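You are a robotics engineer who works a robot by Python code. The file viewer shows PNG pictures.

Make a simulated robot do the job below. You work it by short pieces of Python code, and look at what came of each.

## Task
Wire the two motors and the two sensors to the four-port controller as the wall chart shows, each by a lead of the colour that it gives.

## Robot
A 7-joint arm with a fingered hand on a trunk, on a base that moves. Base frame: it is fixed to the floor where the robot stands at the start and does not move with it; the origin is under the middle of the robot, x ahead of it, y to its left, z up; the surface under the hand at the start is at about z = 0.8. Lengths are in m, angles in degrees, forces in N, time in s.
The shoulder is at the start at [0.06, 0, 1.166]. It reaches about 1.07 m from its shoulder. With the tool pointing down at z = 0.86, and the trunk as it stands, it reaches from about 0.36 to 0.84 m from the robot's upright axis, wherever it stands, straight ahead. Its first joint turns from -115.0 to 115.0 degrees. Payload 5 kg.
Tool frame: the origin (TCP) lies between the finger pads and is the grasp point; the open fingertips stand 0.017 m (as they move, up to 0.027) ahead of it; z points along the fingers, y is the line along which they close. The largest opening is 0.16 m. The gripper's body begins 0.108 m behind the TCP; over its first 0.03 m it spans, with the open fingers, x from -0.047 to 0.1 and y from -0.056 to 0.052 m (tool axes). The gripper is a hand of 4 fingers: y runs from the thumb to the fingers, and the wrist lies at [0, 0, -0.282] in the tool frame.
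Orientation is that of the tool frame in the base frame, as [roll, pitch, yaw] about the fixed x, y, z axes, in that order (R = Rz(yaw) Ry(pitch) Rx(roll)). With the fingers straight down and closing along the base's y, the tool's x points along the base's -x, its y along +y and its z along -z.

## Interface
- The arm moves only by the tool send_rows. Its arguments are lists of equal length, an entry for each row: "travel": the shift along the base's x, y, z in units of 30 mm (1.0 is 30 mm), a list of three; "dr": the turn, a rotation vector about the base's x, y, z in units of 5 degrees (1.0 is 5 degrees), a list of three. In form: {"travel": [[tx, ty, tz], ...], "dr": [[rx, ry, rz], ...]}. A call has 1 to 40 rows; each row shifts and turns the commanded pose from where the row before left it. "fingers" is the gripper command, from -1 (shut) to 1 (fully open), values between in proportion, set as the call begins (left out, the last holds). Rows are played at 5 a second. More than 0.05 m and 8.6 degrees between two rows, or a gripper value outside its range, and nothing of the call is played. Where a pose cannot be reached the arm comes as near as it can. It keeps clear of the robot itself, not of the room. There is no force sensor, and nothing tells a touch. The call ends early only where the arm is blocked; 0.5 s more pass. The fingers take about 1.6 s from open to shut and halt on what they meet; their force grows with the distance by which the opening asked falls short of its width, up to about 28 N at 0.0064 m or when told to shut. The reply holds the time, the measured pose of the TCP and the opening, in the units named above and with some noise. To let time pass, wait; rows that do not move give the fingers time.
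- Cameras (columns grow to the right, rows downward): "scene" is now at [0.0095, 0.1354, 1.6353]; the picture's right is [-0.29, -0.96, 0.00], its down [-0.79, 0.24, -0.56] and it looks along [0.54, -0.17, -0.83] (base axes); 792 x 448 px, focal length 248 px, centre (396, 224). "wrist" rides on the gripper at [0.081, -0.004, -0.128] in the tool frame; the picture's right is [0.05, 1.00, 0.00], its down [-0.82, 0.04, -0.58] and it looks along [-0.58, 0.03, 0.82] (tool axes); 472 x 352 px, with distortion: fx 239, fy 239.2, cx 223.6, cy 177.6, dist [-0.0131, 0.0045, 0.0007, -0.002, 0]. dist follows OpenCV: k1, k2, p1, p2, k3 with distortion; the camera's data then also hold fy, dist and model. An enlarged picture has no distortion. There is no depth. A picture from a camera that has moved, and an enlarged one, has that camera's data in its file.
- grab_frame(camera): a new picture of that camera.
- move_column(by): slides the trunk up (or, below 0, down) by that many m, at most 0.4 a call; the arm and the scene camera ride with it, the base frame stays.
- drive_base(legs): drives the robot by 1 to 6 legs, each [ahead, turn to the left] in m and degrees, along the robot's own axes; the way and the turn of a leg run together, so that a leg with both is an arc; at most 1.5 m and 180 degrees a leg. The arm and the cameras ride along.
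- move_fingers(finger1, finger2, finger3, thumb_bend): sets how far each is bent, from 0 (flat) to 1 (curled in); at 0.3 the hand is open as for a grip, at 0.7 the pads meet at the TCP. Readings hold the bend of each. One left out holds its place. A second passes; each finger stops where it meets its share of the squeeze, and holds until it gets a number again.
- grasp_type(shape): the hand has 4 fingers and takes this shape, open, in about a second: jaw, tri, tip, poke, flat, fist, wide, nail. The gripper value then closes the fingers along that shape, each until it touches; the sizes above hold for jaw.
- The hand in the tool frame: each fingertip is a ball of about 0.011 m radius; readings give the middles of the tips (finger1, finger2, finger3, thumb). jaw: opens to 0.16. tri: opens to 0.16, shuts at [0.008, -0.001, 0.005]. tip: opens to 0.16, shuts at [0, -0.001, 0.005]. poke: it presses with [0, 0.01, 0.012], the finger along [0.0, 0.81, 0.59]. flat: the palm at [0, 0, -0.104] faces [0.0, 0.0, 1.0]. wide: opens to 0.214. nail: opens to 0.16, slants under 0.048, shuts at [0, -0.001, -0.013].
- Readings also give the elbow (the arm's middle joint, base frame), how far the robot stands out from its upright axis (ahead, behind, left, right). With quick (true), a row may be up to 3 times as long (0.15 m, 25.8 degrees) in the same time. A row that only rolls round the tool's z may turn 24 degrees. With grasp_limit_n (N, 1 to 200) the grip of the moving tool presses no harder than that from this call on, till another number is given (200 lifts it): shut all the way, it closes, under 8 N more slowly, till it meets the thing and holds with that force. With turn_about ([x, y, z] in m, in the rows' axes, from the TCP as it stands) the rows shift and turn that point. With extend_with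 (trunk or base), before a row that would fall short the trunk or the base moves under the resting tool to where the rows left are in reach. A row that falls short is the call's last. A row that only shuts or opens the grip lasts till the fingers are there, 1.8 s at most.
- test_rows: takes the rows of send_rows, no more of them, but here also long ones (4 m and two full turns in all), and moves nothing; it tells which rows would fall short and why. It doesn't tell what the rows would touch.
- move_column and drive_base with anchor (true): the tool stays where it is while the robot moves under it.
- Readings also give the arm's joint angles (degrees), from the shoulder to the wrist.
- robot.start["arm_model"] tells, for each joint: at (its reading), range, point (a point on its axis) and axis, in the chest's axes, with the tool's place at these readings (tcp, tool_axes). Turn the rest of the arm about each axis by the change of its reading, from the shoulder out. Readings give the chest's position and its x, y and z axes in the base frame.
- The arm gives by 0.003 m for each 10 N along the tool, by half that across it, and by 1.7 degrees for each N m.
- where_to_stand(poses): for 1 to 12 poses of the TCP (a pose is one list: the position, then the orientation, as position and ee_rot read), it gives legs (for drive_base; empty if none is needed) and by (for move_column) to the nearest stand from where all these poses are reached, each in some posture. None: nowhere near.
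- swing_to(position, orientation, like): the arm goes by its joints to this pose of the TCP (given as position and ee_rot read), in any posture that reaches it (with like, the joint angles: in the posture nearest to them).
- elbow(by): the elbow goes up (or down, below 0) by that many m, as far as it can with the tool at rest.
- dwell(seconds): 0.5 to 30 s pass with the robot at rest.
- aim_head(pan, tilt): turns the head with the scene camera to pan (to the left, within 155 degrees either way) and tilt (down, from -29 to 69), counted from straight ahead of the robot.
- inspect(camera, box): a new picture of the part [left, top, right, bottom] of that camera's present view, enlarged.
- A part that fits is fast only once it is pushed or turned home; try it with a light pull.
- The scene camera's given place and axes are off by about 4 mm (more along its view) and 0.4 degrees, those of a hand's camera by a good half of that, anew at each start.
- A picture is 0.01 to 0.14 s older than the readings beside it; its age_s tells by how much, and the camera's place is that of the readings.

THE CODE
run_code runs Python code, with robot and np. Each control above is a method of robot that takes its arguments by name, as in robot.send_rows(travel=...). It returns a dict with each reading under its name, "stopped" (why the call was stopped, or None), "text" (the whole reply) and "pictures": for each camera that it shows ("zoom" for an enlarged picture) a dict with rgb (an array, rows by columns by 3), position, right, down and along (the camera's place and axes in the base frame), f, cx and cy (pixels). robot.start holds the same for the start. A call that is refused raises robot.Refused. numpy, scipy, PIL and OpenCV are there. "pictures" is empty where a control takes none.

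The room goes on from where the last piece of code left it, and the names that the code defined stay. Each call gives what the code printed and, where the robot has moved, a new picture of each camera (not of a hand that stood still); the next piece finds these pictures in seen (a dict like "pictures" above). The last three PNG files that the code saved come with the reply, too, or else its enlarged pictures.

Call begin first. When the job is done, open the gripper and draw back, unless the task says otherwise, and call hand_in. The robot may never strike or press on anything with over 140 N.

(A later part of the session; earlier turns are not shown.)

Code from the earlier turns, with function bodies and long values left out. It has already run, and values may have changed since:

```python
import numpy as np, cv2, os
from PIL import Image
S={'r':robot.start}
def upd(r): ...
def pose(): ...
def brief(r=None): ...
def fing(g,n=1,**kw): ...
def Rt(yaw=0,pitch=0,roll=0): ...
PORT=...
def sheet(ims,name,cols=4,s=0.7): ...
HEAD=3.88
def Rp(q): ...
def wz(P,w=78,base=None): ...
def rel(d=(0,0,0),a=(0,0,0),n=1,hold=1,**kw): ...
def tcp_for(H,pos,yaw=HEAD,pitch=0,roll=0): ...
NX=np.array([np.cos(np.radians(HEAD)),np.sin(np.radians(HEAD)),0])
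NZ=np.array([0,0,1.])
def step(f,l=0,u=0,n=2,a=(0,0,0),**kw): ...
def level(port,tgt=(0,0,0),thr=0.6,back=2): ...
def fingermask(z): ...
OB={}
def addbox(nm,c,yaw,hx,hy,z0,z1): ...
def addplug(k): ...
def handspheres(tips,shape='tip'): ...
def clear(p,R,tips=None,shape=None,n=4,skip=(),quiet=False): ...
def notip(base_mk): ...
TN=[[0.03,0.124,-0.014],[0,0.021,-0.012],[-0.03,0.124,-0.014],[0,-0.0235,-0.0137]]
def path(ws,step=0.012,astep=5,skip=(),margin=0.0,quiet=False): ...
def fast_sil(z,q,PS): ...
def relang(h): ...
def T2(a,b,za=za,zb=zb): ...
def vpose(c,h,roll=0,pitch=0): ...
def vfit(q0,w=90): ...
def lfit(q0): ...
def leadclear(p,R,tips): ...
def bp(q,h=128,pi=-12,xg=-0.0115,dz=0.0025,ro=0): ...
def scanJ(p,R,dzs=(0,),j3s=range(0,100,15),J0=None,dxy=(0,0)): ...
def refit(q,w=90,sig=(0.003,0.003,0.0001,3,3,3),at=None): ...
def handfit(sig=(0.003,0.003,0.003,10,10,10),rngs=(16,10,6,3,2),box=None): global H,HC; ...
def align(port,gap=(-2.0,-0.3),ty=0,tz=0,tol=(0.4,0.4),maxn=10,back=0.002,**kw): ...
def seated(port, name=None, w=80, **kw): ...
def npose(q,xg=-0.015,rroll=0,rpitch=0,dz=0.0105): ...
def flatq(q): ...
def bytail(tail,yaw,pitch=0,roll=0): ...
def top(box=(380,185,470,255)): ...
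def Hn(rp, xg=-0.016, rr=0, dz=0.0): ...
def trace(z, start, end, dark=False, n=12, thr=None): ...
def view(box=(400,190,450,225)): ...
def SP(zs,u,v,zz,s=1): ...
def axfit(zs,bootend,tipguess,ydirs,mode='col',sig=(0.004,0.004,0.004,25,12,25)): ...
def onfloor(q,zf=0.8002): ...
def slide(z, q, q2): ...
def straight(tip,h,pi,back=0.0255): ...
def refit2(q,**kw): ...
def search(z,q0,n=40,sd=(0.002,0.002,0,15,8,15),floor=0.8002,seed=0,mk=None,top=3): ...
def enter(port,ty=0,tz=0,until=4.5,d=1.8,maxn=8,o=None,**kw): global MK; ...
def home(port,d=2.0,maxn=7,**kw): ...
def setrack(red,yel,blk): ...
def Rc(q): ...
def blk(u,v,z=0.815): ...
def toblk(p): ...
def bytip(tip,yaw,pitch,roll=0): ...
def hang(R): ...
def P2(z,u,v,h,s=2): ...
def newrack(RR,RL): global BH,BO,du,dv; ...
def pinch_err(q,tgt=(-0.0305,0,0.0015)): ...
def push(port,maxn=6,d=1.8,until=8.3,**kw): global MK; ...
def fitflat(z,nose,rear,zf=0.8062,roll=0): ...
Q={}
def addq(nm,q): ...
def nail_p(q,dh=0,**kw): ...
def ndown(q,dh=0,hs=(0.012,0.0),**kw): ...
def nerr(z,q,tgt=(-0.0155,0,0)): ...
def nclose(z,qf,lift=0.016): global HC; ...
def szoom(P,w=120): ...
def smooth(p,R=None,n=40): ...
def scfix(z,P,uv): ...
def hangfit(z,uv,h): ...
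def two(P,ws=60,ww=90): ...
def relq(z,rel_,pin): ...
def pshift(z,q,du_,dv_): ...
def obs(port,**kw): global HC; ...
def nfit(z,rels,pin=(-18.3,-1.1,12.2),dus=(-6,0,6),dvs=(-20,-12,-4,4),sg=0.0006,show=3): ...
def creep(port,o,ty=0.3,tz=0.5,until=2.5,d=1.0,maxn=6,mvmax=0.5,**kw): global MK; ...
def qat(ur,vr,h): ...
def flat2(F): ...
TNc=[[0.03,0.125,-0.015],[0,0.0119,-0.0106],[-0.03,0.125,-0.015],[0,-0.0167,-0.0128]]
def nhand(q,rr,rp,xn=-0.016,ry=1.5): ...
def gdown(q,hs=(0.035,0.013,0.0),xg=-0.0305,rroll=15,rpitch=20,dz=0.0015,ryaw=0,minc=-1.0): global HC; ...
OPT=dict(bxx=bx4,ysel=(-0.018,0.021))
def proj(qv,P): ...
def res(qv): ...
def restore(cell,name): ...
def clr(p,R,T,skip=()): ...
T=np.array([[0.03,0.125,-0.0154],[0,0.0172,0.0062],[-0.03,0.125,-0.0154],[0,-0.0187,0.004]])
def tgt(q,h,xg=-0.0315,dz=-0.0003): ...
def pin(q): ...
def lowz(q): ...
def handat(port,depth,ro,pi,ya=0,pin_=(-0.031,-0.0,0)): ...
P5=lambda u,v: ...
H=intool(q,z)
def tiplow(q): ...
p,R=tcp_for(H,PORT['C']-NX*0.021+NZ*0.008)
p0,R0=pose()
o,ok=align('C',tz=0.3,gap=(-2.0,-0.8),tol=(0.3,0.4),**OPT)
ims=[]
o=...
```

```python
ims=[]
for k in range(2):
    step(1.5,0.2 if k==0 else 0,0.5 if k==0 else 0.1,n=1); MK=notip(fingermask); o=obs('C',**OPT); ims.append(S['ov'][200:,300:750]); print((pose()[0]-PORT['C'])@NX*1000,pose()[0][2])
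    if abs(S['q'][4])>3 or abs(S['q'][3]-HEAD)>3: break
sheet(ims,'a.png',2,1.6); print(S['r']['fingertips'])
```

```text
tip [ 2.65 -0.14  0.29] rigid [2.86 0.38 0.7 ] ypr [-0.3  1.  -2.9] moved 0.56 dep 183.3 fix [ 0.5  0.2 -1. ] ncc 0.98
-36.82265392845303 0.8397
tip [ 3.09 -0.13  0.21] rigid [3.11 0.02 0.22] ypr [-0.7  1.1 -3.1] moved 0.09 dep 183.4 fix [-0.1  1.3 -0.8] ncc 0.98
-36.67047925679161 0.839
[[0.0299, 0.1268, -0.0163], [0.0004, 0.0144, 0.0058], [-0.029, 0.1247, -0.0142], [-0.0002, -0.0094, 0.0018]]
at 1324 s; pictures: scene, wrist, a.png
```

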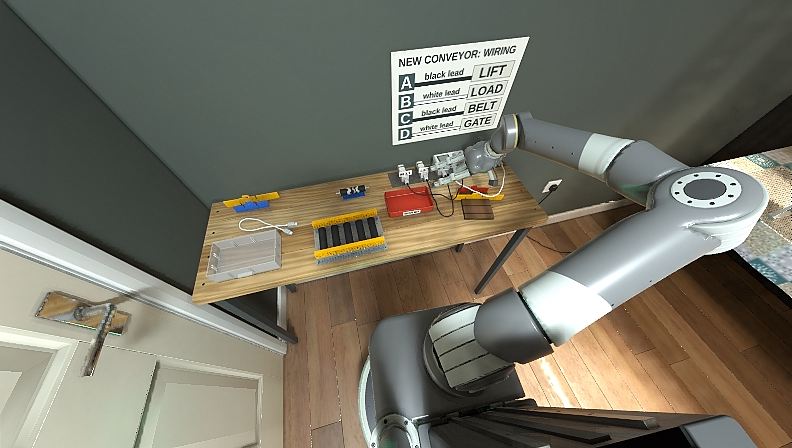

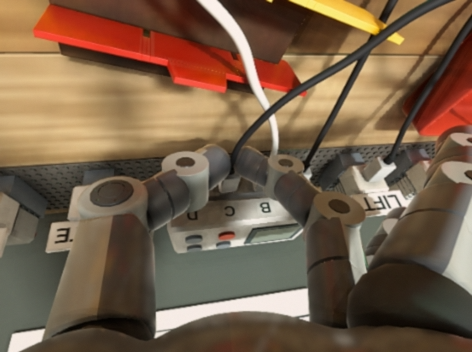

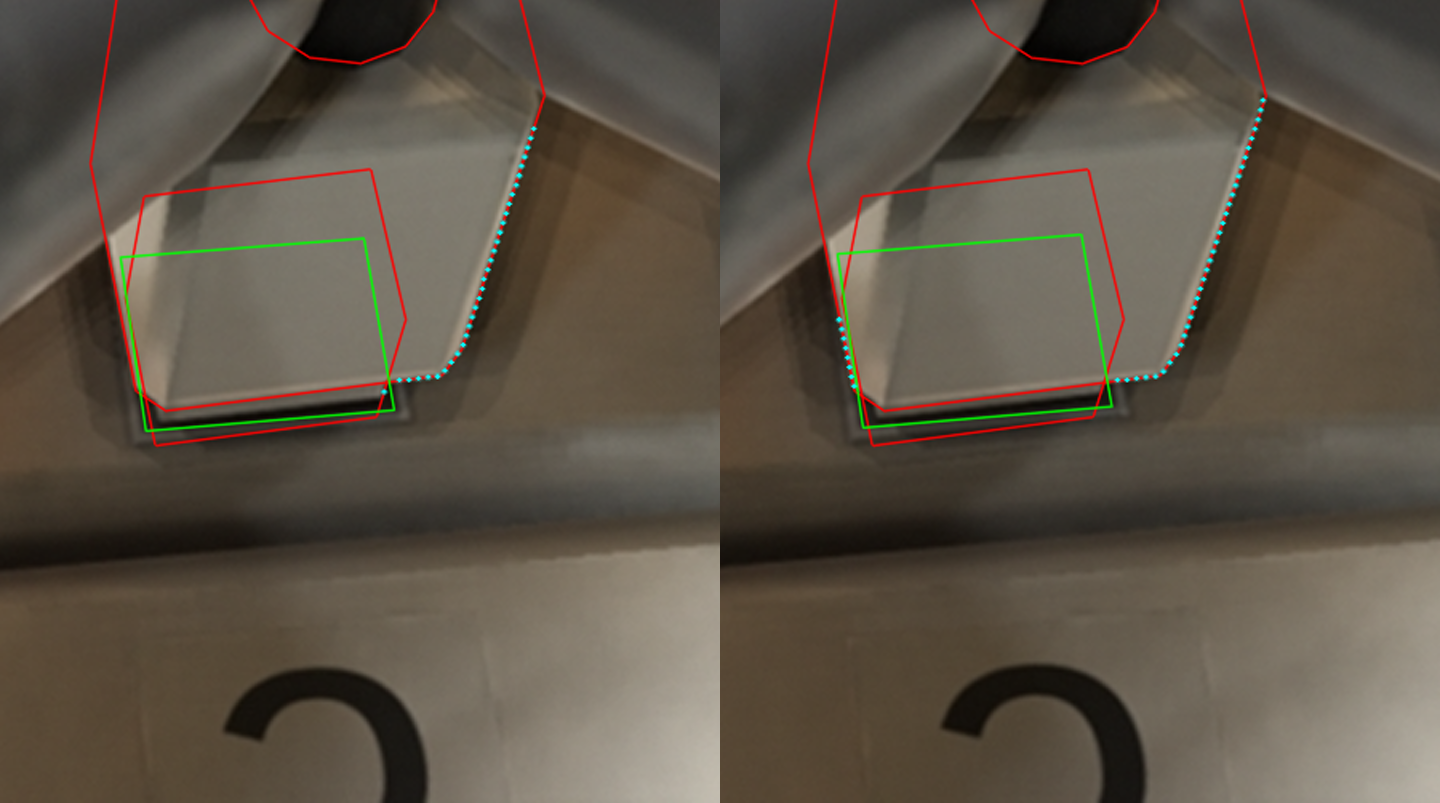

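```python
o=push('C',maxn=3,**OPT); print(o, S['r']['fingertips'])
Image.fromarray(S['ov']).save('a.png')
```

```text
tip [ 3.13 -0.11  0.21] rigid [ 3.12 -0.12  0.2 ] ypr [-0.7  1.1 -3. ] moved 0.01 dep 183.4 fix [-0.1  1.3 -0.8] ncc 0.98
tip [ 4.45 -0.17  0.17] rigid [ 4.53 -0.54  0.19] ypr [-0.4  1.1 -2.8] moved 0.35 dep 183.4 fix [ 1.3 -0.6 -0.7] ncc 0.98
tip [ 5.15 -0.06  0.01] rigid [ 5.23 -0.2  -0.05] ypr [-0.2  1.1 -2.8] moved 0.12 dep 183.3 fix [ 1.5 -0.5 -0.9] ncc 0.98
tip [ 7.84  0.31 -0.71] rigid [ 7.48 -0.44 -1.64] ypr [ 1.5  1.3 -2.6] moved 1.13 dep 183.4 fix [ 0.7 -0.3  0.6] ncc 0.97
[ 7.84    0.3095 -0.7125] [[0.0299, 0.1268, -0.0163], [0.0004, 0.0144, 0.0058], [-0.029, 0.1247, -0.0142], [-0.0002, -0.0094, 0.0018]]
at 1326 s; pictures: scene, wrist, a.png
```

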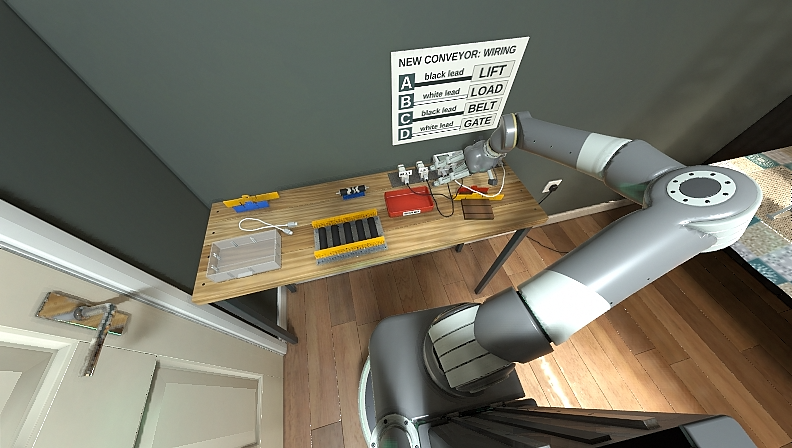

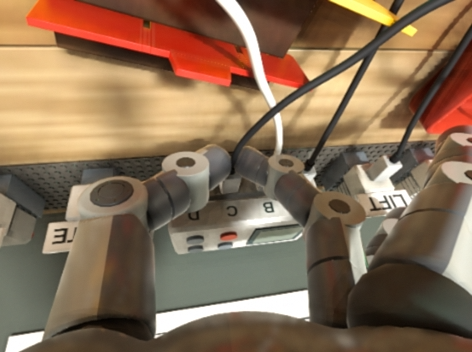

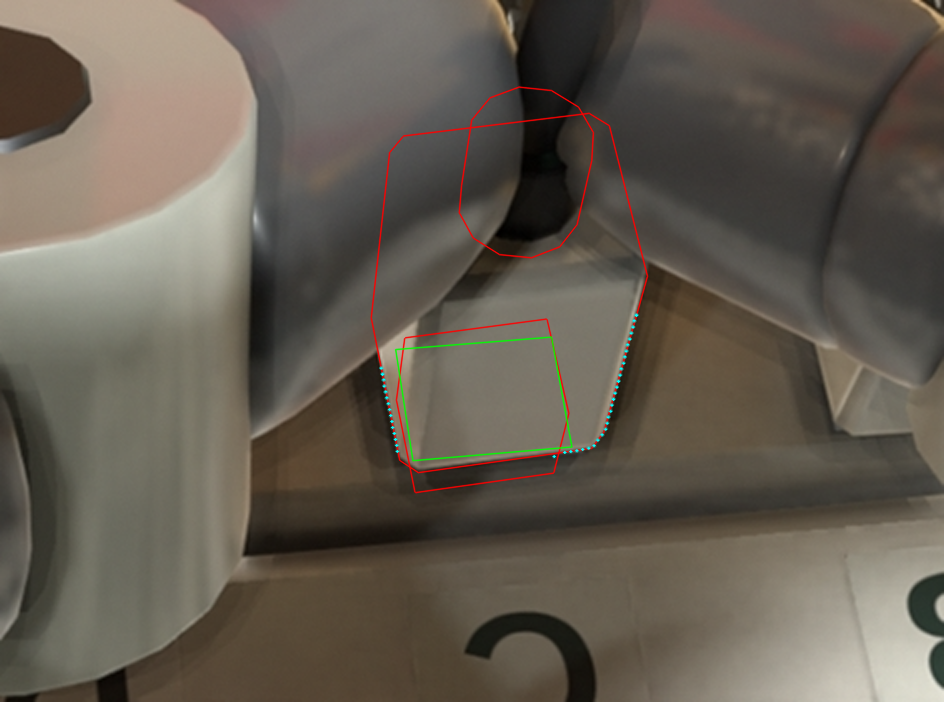

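```python
ims=[]
ims.append(seated('C',ysel=OPT['ysel']))
for k in range(2):
    step(1.5,0.3 if k==0 else 0,0.4 if k==0 else 0,n=1); ims.append(seated('C',ysel=OPT['ysel']))
print(S['r']['fingertips']); sheet(ims,'a.png',3,1.3)
```

```text
C depth [6.8  0.06 0.03] score 0.97 ncc 0.97 tcp -31.5
C depth [8.06 0.12 0.02] score 0.98 ncc 0.97 tcp -31.1
C depth [ 9.13  0.02 -0.  ] score 0.98 ncc 0.97 tcp -30.1
[[0.0299, 0.1268, -0.0163], [0.0004, 0.0144, 0.0058], [-0.029, 0.1247, -0.0142], [0.0, -0.0088, 0.001]]
at 1327 s; pictures: scene, wrist, a.png
```

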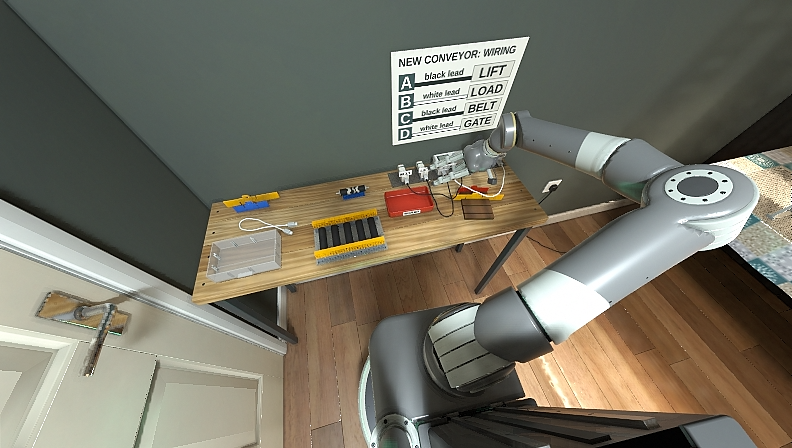

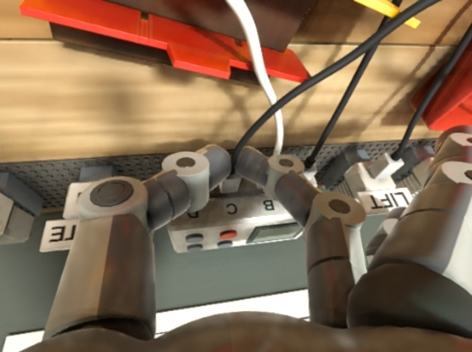

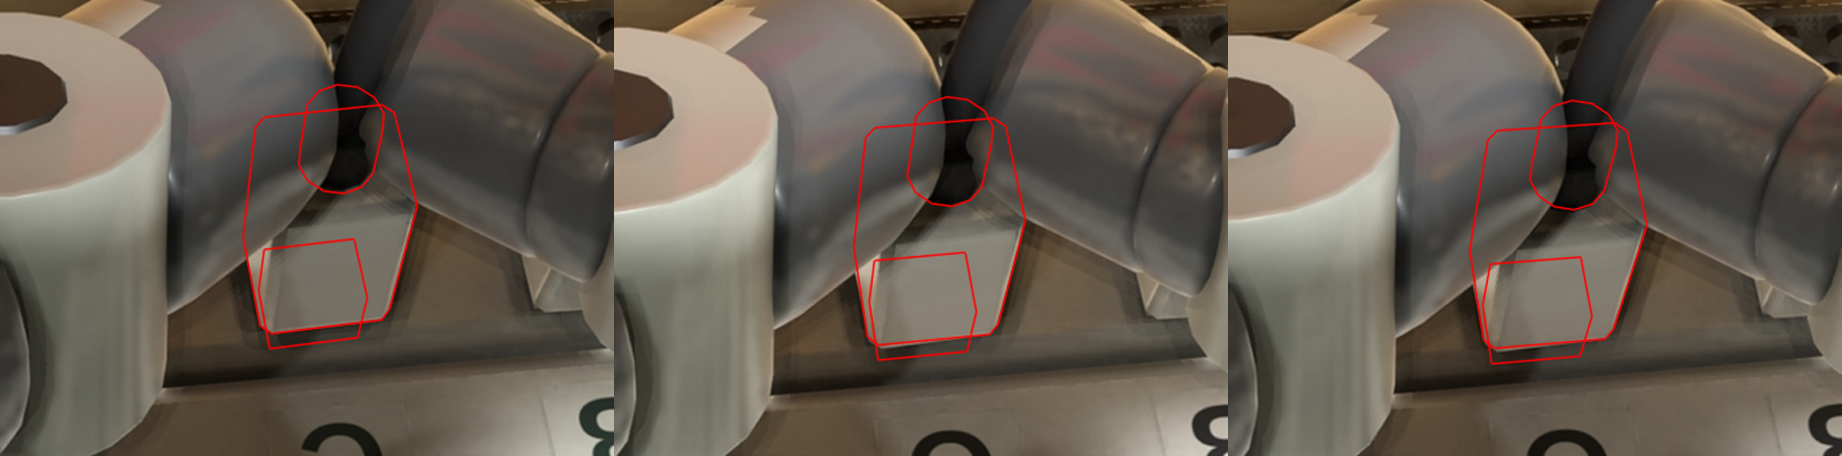

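```python
ims=[]
for k in range(2):
    step(1.5,0,0,n=1); ims.append(seated('C',ysel=OPT['ysel']))
print(S['r']['fingertips'])
step(-4,n=2); seated('C',ysel=OPT['ysel'])
for d in (-2.5,-2.5,-2,-2):
    step(d,n=1,grasp_limit_n=4); im=seated('C',ysel=OPT['ysel'])
ims.append(im); print(S['r']['fingertips']); sheet(ims,'a.png',3,1.3)
```

```text
C depth [ 9.17  0.02 -0.  ] score 0.97 ncc 0.96 tcp -29.9
C depth [9.05 0.06 0.  ] score 0.98 ncc 0.97 tcp -29.4
[[0.0299, 0.1268, -0.0163], [-0.0001, 0.0153, 0.006], [-0.029, 0.1247, -0.0142], [-0.0003, -0.0089, 0.0003]]
C depth [ 9.09 -0.05 -0.01] score 0.99 ncc 0.97 tcp -29.8
C depth [ 9.09 -0.02 -0.01] score 0.96 ncc 0.97 tcp -29.9
C depth [ 9.2  -0.15 -0.03] score 0.97 ncc 0.97 tcp -30.0
C depth [ 9.15 -0.1  -0.03] score 0.97 ncc 0.97 tcp -31.9
C depth [ 9.1  -0.17 -0.05] score 0.98 ncc 0.97 tcp -34.0
[[0.0299, 0.1246, -0.0154], [-0.0001, 0.0153, 0.006], [-0.029, 0.1247, -0.0142], [-0.0003, -0.0089, 0.0003]]
at 1331 s; pictures: scene, wrist, a.png
```

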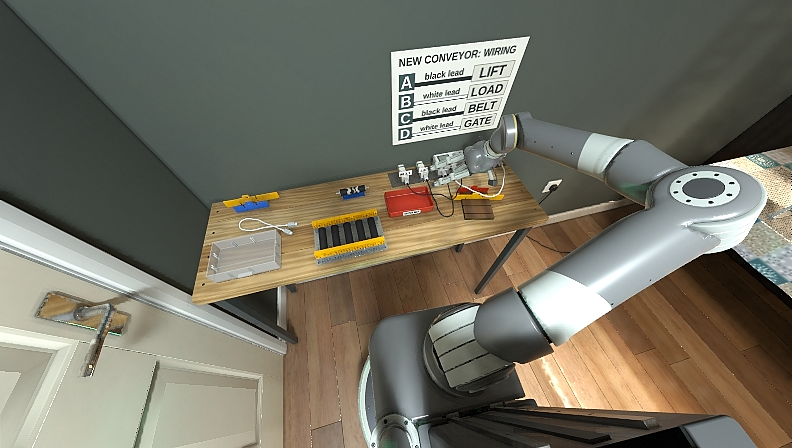

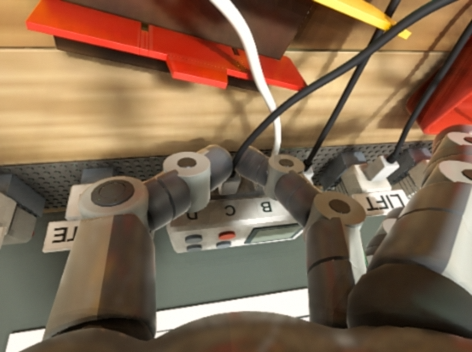

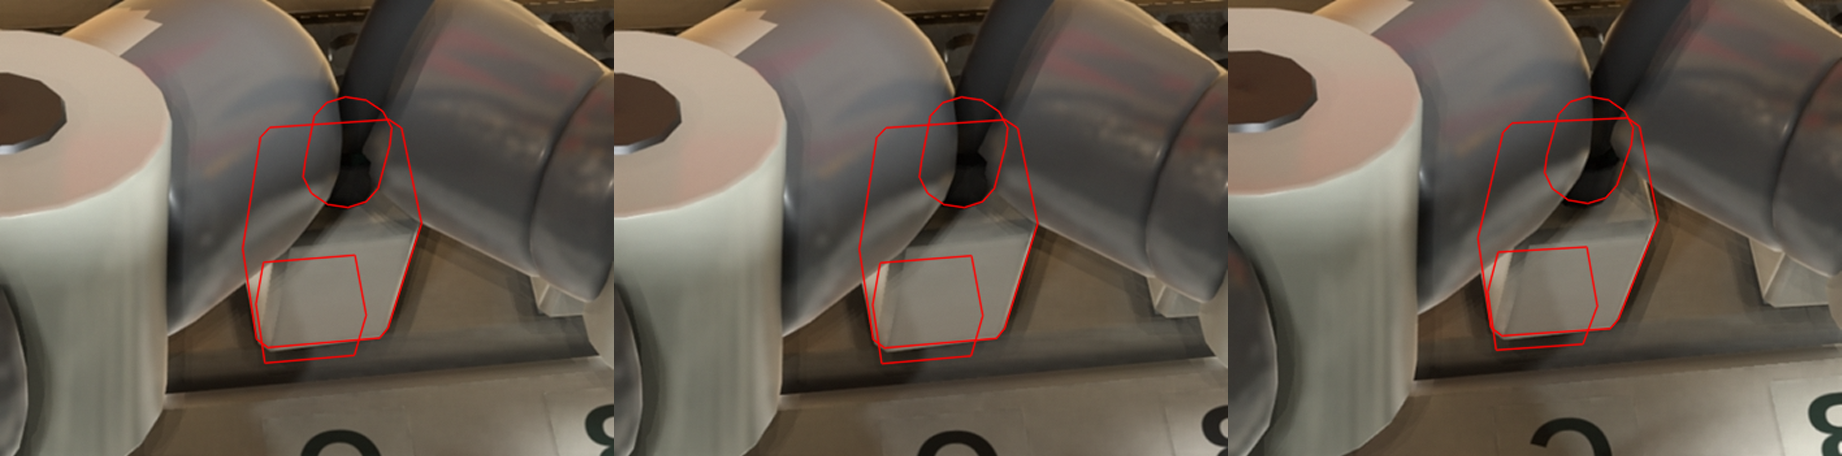

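```python
r=upd(robot.send_rows(travel=[[0,0,0],[0,0,0.1],[0,0,0.15],[-0.05,0,0.3],[-0.1,0,0.5],[-0.1,0,0.6],[0,0,0]],dr=[[0,0,0]]*7,fingers=-0.85,grasp_limit_n=6))
addplug('C'); addbox('bootC',PORT['C']-NX*0.030,HEAD,0.008,0.0015,0.8345,0.8378)
rel([-0.02,0,0.04],n=3); brief()
ims=[seated('C',ysel=(-0.018,0.021)),seated('B',ysel=(-0.018,0.021))]
sheet(ims,'a.png',2,1.3); Image.fromarray(szoom([0.55,-0.27,0.82],150)['rgb']).resize((1584,896)).save('b.png')
```

```text
t 1333.8 pos [0.5755, -0.2885, 0.9273] rot [170.1, 24.3, -177.7] w 0.012 stop None J [88.6, 52.1, 84.9, 104.4, -61.3, 61.3, -105.8] elbow [0.0758, -0.3675, 1.2436]
C depth [ 9.26 -0.14 -0.13] score 0.94 ncc 0.95 tcp -63.8
B depth [ 8.32 -0.27  0.13] score 0.93 ncc 0.99 tcp -63.8
at 1334 s; pictures: scene, wrist, a.png, b.png
```

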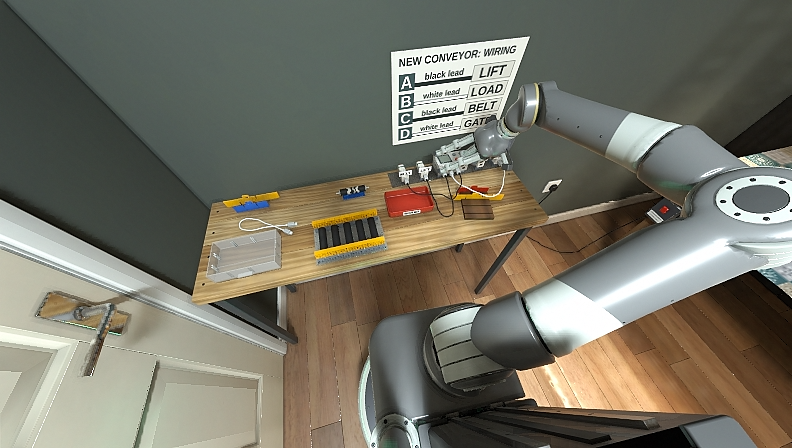

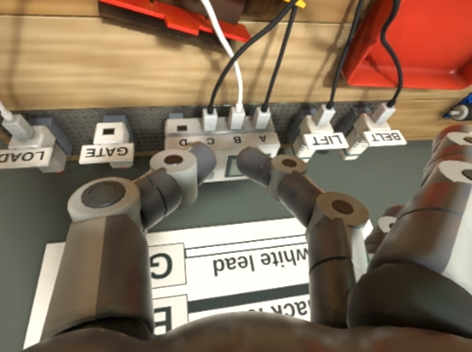

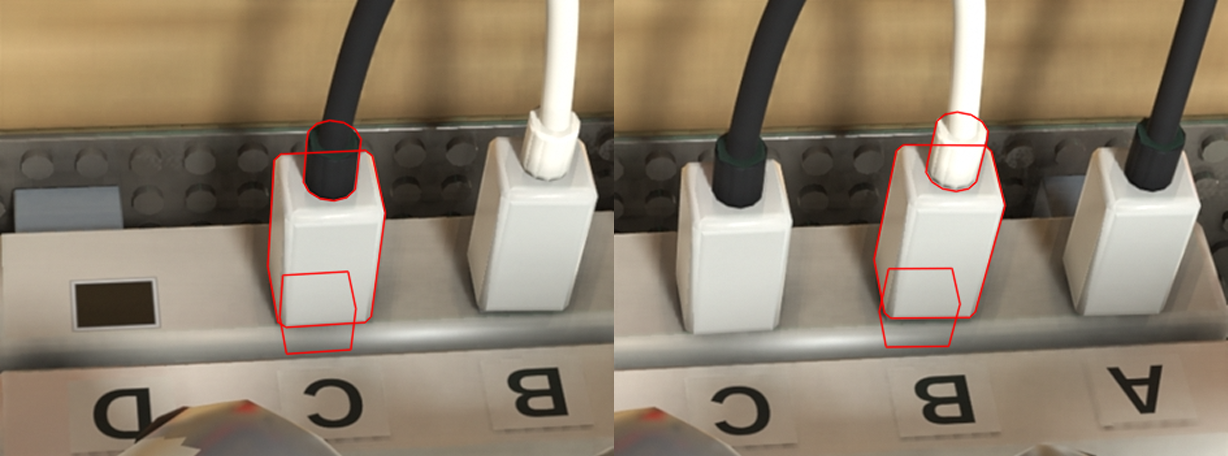

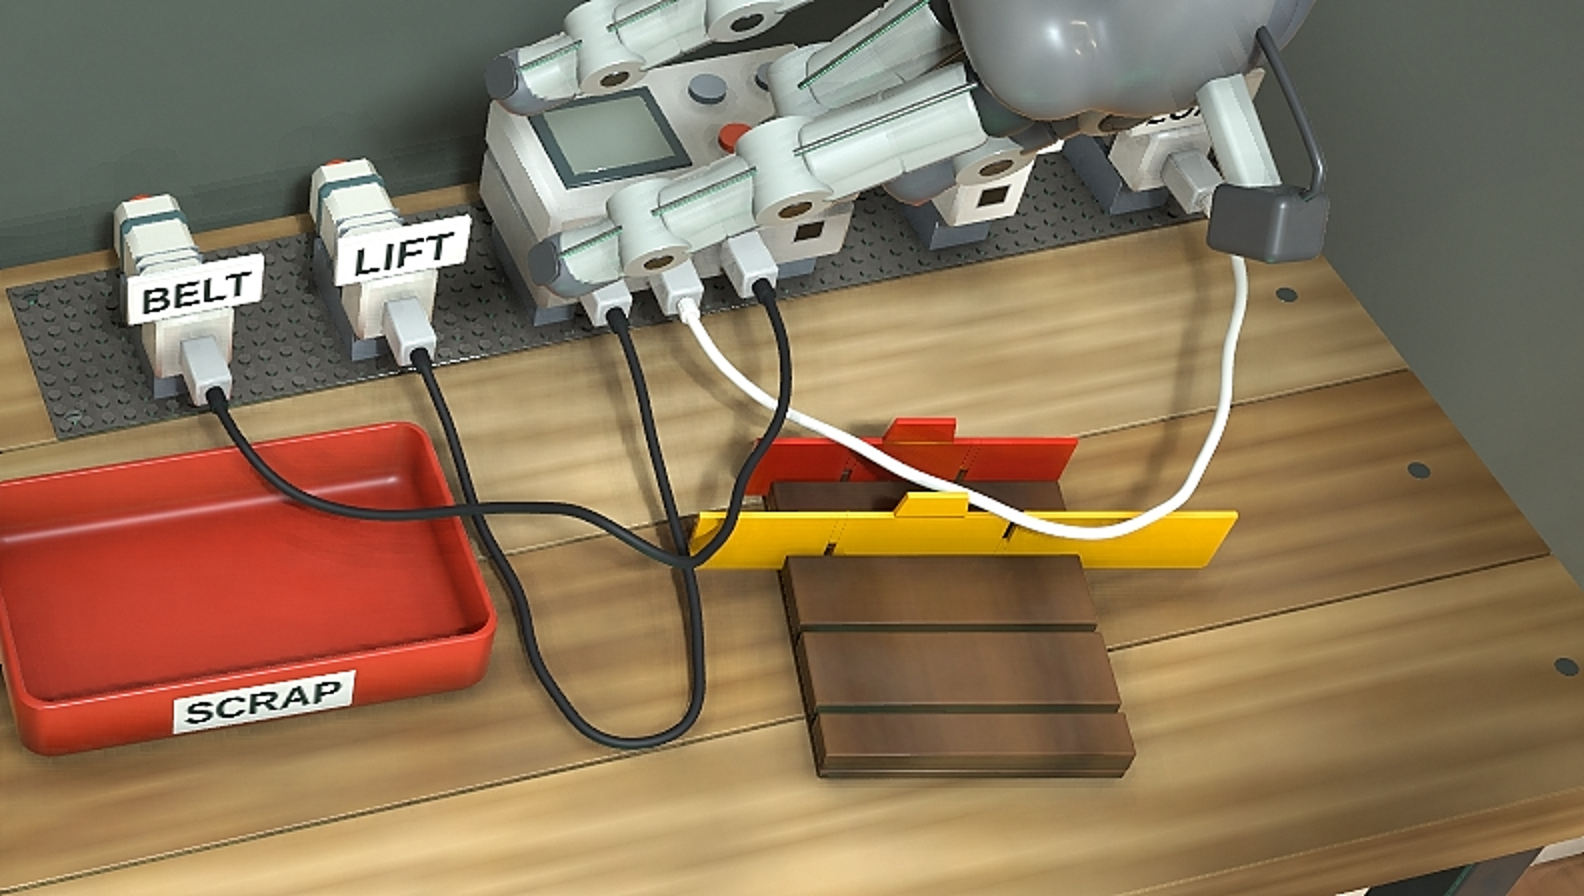

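```python
p=PORT['B']+NX*0.0+NZ*0.065; R=Rt(4,0,0); clear(p,R); 
fing(-0.3,1); path([(p,R)],step=0.012,astep=4); rel()
ims=[seated(k,ysel=(-0.018,0.021) if k!='A' else (-0.04,0.012),w=70) for k in 'CBA']
ims.append(wz(PORT['B']-NX*0.01,130)['rgb']); sheet(ims[:3],'a.png',3,1.3); Image.fromarray(ims[3]).resize((1416,1056),Image.BICUBIC).save('b.png')
```

```text
[(10.7, 'ctrl', 'thumbnail'), (37.4, 'LIFTlab', 'f3_0'), (37.7, 'plugC', 'thumbnail'), (39.3, 'plugA', 'f2nail')]
g -0.3 w 0.0562 bend [0.02, 0.56, 0.02, 0.56] tips [[0.0299, 0.1246, -0.0154], [0.0005, 0.039, 0.0063], [-0.0306, 0.1225, -0.0138], [-0.0007, -0.0398, 0.0054]]
t 1336.7 pos [0.6372, -0.255, 0.8992] rot [179.6, 0.0, -176.1] w 0.0566 stop None J [52.0, 50.5, 61.5, 77.6, -71.1, 92.1, -112.6] elbow [0.2458, -0.2898, 1.2406]
C depth [ 9.26 -0.1  -0.04] score 0.94 ncc 0.98 tcp -0.2
B depth [ 8.9  -0.25  0.09] score 0.88 ncc 0.98 tcp -0.2
A depth [ 9.41 -0.03 -0.01] score 0.96 ncc 0.98 tcp -0.2
at 1337 s; pictures: scene, wrist, a.png, b.png
```

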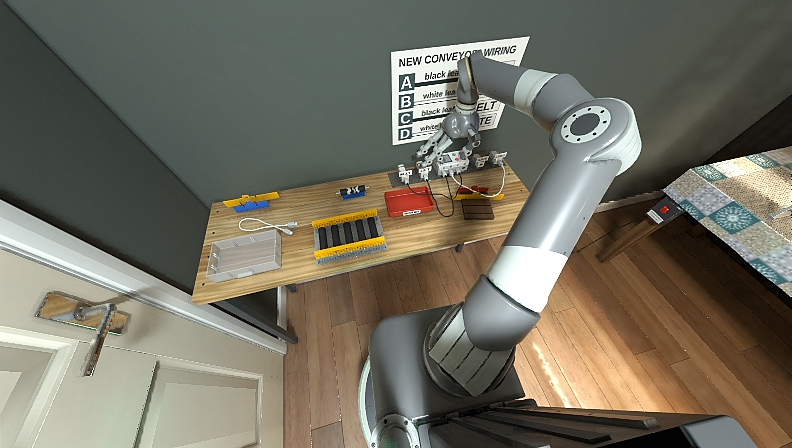

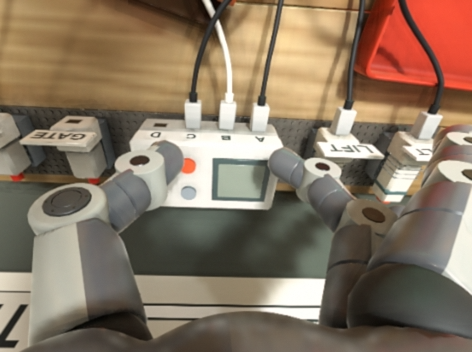

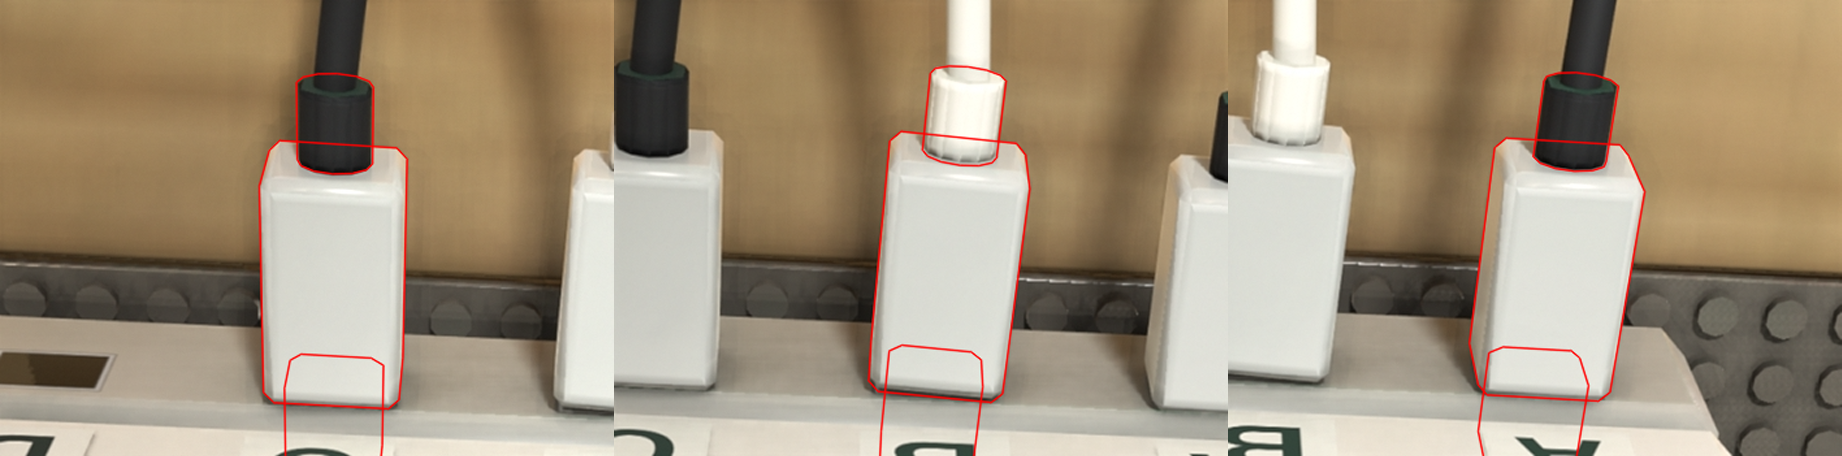

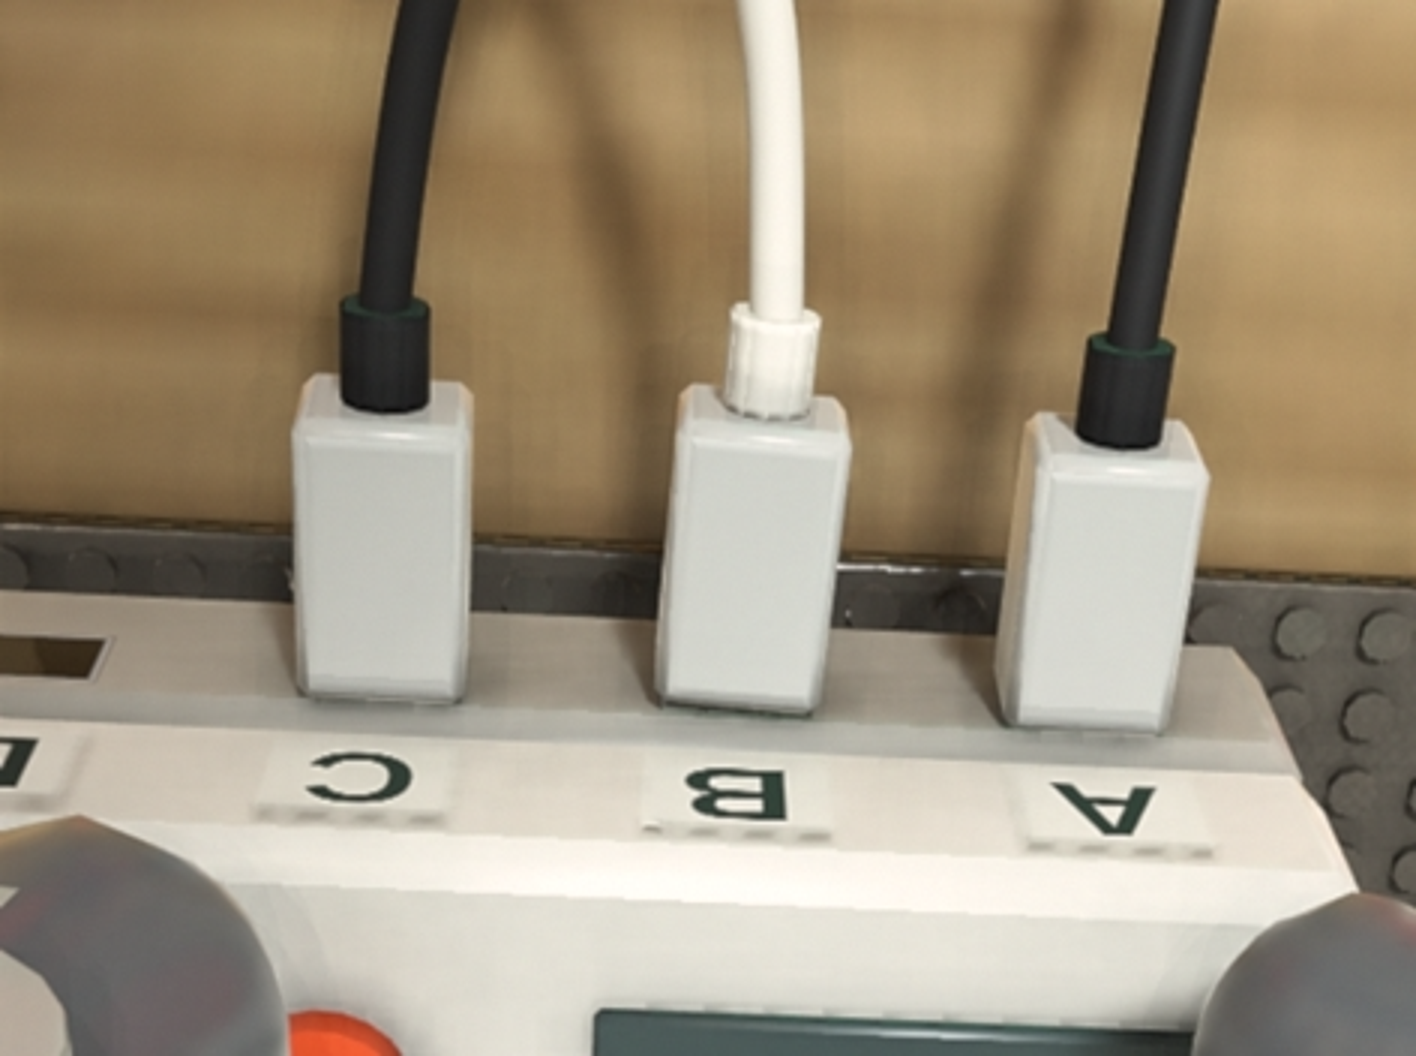

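```python
path([(np.array([0.55,-0.2,0.98]),Rt(0,5,0))],step=0.025,astep=5)
q=np.array(Q['W2a']); print(q, Q['W2b0']); print('TN',np.round(TN,4)); print('TNc',np.round(TNc,4))
def clr2(p,R,T,shape,skip=()):
    hs=handspheres(T,shape); P=np.array([h[1] for h in hs])@R.T+p; r=np.array([h[2] for h in hs]); out=[]
    for nm,(c_,Rb,hh) in OB.items():
        if nm in skip: continue
        d=np.abs((P-c_)@Rb)-hh; ds=np.linalg.norm(np.maximum(d,0),axis=1)+np.minimum(d.max(1),0)-r; i=ds.argmin(); out.append((round(float(ds[i]*1000),1),nm,hs[i][0]))
    out.sort(); return out
for ro in (-5,0,4,8):
    for pi in (0,15,25):
        p,R=nail_p(q,0,rroll=ro,rpitch=pi); print(ro,pi,clr2(p,R,TN,'nail',skip=('W2a',))[:4])
Image.fromarray(szoom([0.53,0.38,0.8],110)['rgb']).resize((1584,896)).save('a.png')
```

```text
t 1338.9 pos [0.5491, -0.1999, 0.9818] rot [180.0, 4.8, -179.7] w 0.0566 stop None J [71.0, 35.2, 78.4, 98.2, -61.4, 85.3, -101.3] elbow [0.1374, -0.2689, 1.3202]
[  0.5163   0.3266   0.8062 -92.6522   0.0693  -0.5472] [   0.4829    0.3402    0.8062 -126.1518   -0.0619   -1.0298]
TN [[ 0.03    0.124  -0.014 ]
 [ 0.      0.021  -0.012 ]
 [-0.03    0.124  -0.014 ]
 [ 0.     -0.0235 -0.0137]]
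TNc [[ 0.03    0.125  -0.015 ]
 [ 0.      0.0119 -0.0106]
 [-0.03    0.125  -0.015 ]
 [ 0.     -0.0167 -0.0128]]
-5 0 [(-4.7, 'table', 'f3_0'), (-3.8, 'W2b', 'thumb0'), (7.8, 'yel2', 'f1_0'), (10.7, 'cbox', 'thumb1')]
-5 15 [(-12.8, 'table', 'f1_0'), (-4.4, 'W2b', 'thumb0'), (1.4, 'cbox', 'thumb1'), (5.9, 'yel2', 'f1_0')]
-5 25 [(-18.5, 'table', 'f1_0'), (-5.6, 'cbox', 'thumb1'), (-5.1, 'W2b', 'thumb0'), (5.8, 'yel2', 'f1_0')]
0 0 [(-5.8, 'W2b', 'thumb0'), (3.2, 'table', 'f2nail'), (7.8, 'cbox', 'thumbdrum2'), (8.0, 'yel2', 'f1_0')]
0 15 [(-6.3, 'W2b', 'thumb0'), (-1.9, 'table', 'f1_0'), (-1.7, 'cbox', 'thumbdrum2'), (5.8, 'yel2', 'f1_0')]
0 25 [(-8.3, 'cbox', 'thumb1'), (-7.6, 'table', 'f1_0'), (-7.1, 'W2b', 'thumb0'), (5.4, 'yel2', 'f1_0')]
4 0 [(-7.5, 'W2b', 'thumb0'), (2.4, 'table', 'thumbnail'), (6.2, 'cbox', 'thumbdrum2'), (8.5, 'yel2', 'f1_0')]
4 15 [(-7.9, 'W2b', 'thumb0'), (-4.2, 'cbox', 'thumbdrum2'), (2.3, 'table', 'thumbnail'), (6.1, 'yel2', 'f1_0')]
4 25 [(-11.6, 'cbox', 'thumb1'), (-8.7, 'W2b', 'thumb0'), (1.0, 'table', 'f1_0'), (5.6, 'yel2', 'f1_0')]
8 0 [(-9.2, 'W2b', 'thumb0'), (0.9, 'table', 'thumbnail'), (5.9, 'cbox', 'thumbdrum2'), (9.2, 'yel2', 'f1_0')]
8 15 [(-9.6, 'W2b', 'thumb0'), (-6.1, 'cbox', 'thumb1'), (0.9, 'table', 'thumbnail'), (6.6, 'yel2', 'f1_0')]
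8 25 [(-15.1, 'cbox', 'thumb1'), (-10.4, 'W2b', 'thumb0'), (-0.6, 'table', 'thumbdrum1'), (5.9, 'yel2', 'f1_0')]
at 1339 s; pictures: scene, wrist, a.png
```

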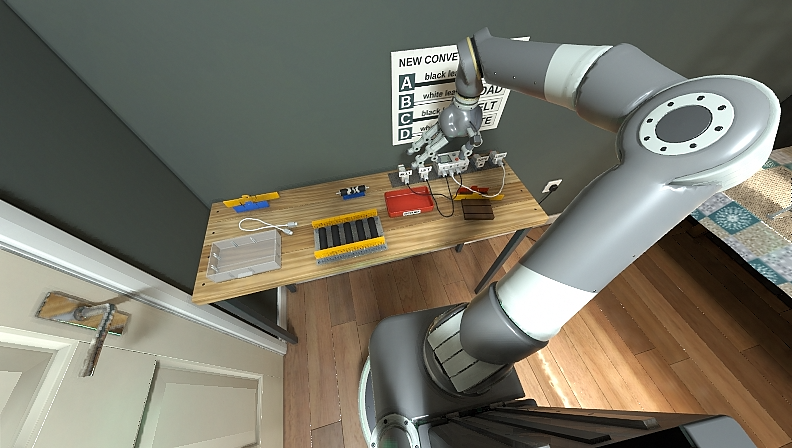

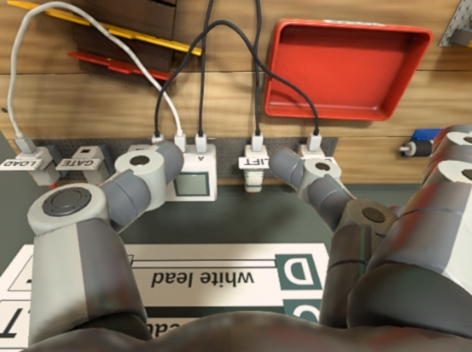

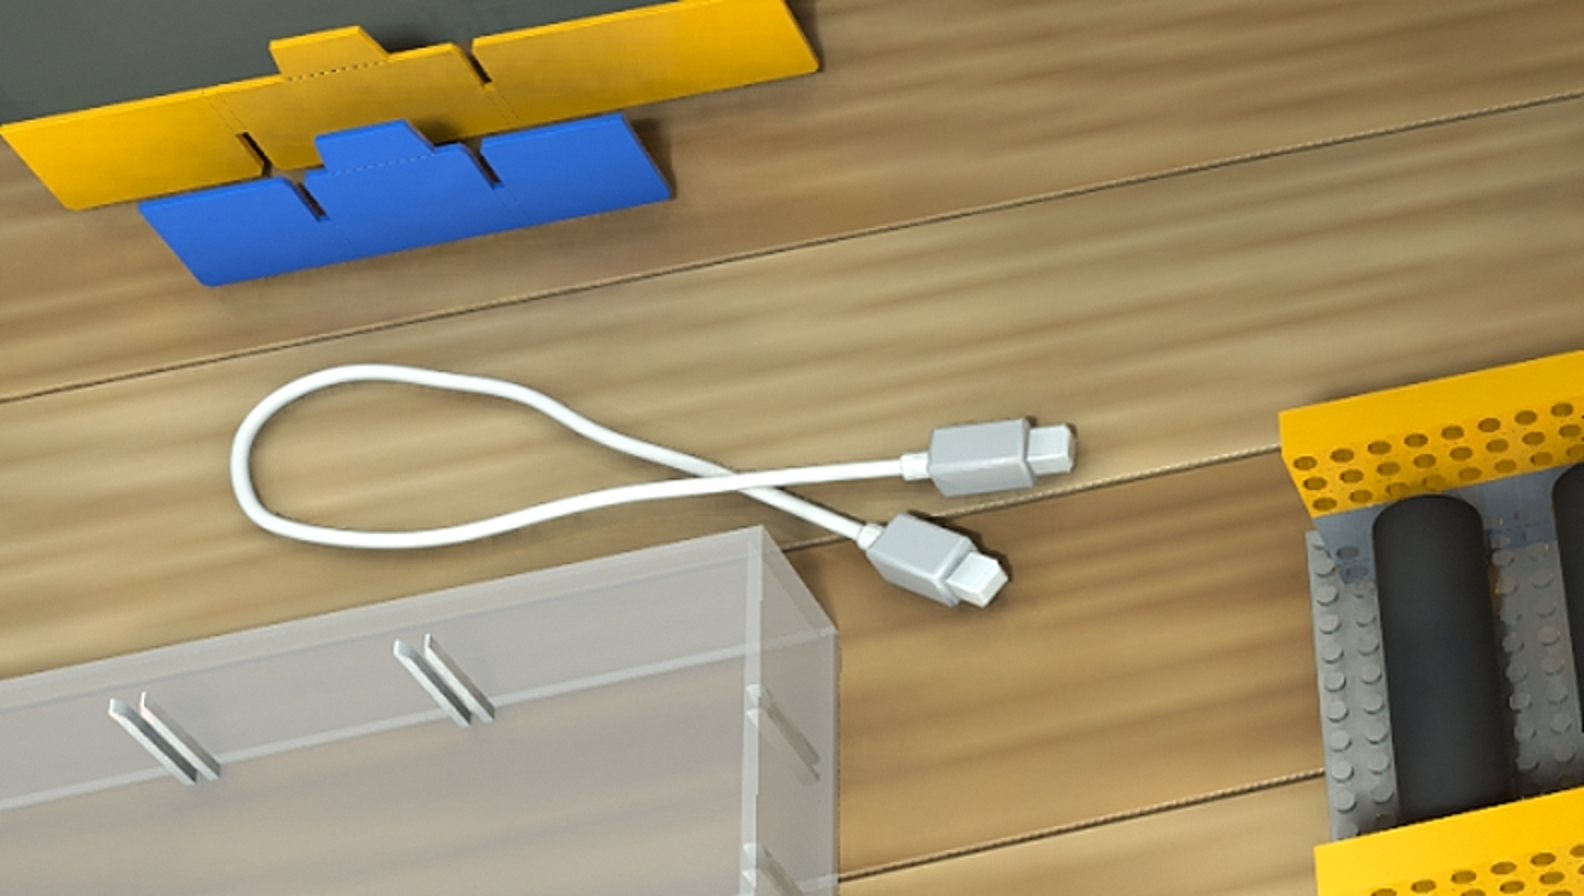

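```python
T=TN.copy(); T[1,1]-=0.003; T[3,1]+=0.003
for xg in (-0.008,-0.004,0.004):
  for dh in (0,8,15):
    for ro,pi in ((0,0),(2,8)):
        p,R=nail_p(q,dh,rroll=ro,rpitch=pi,xg=xg); print(xg,dh,ro,pi,clr2(p,R,T,'nail',skip=('W2a',))[:5])
print('reversed')
qr=q.copy(); qr[:3]=q[:3]-Rp(q)[:,0]*0.022; qr[3]+=180; qr[4:]=0
for xg in (-0.008,-0.014):
  for dh in (0,-8):
    for ro,pi in ((4,0),(10,0),(10,10),(10,-10)):
        p,R=nail_p(qr,dh,rroll=ro,rpitch=pi,xg=xg); print(xg,dh,ro,pi,clr2(p,R,T,'nail',skip=('W2a',))[:4])
print(OB['W2b'],OB['cbox'])
```

```text
Traceback (most recent call last):
  File "code375", line 1, in <module>
    T=TN.copy(); T[1,1]-=0.003; T[3,1]+=0.003
                 ~^^^^^
TypeError: list indices must be integers or slices, not tuple
at 1339 s; pictures: none, as the robot has not moved
```

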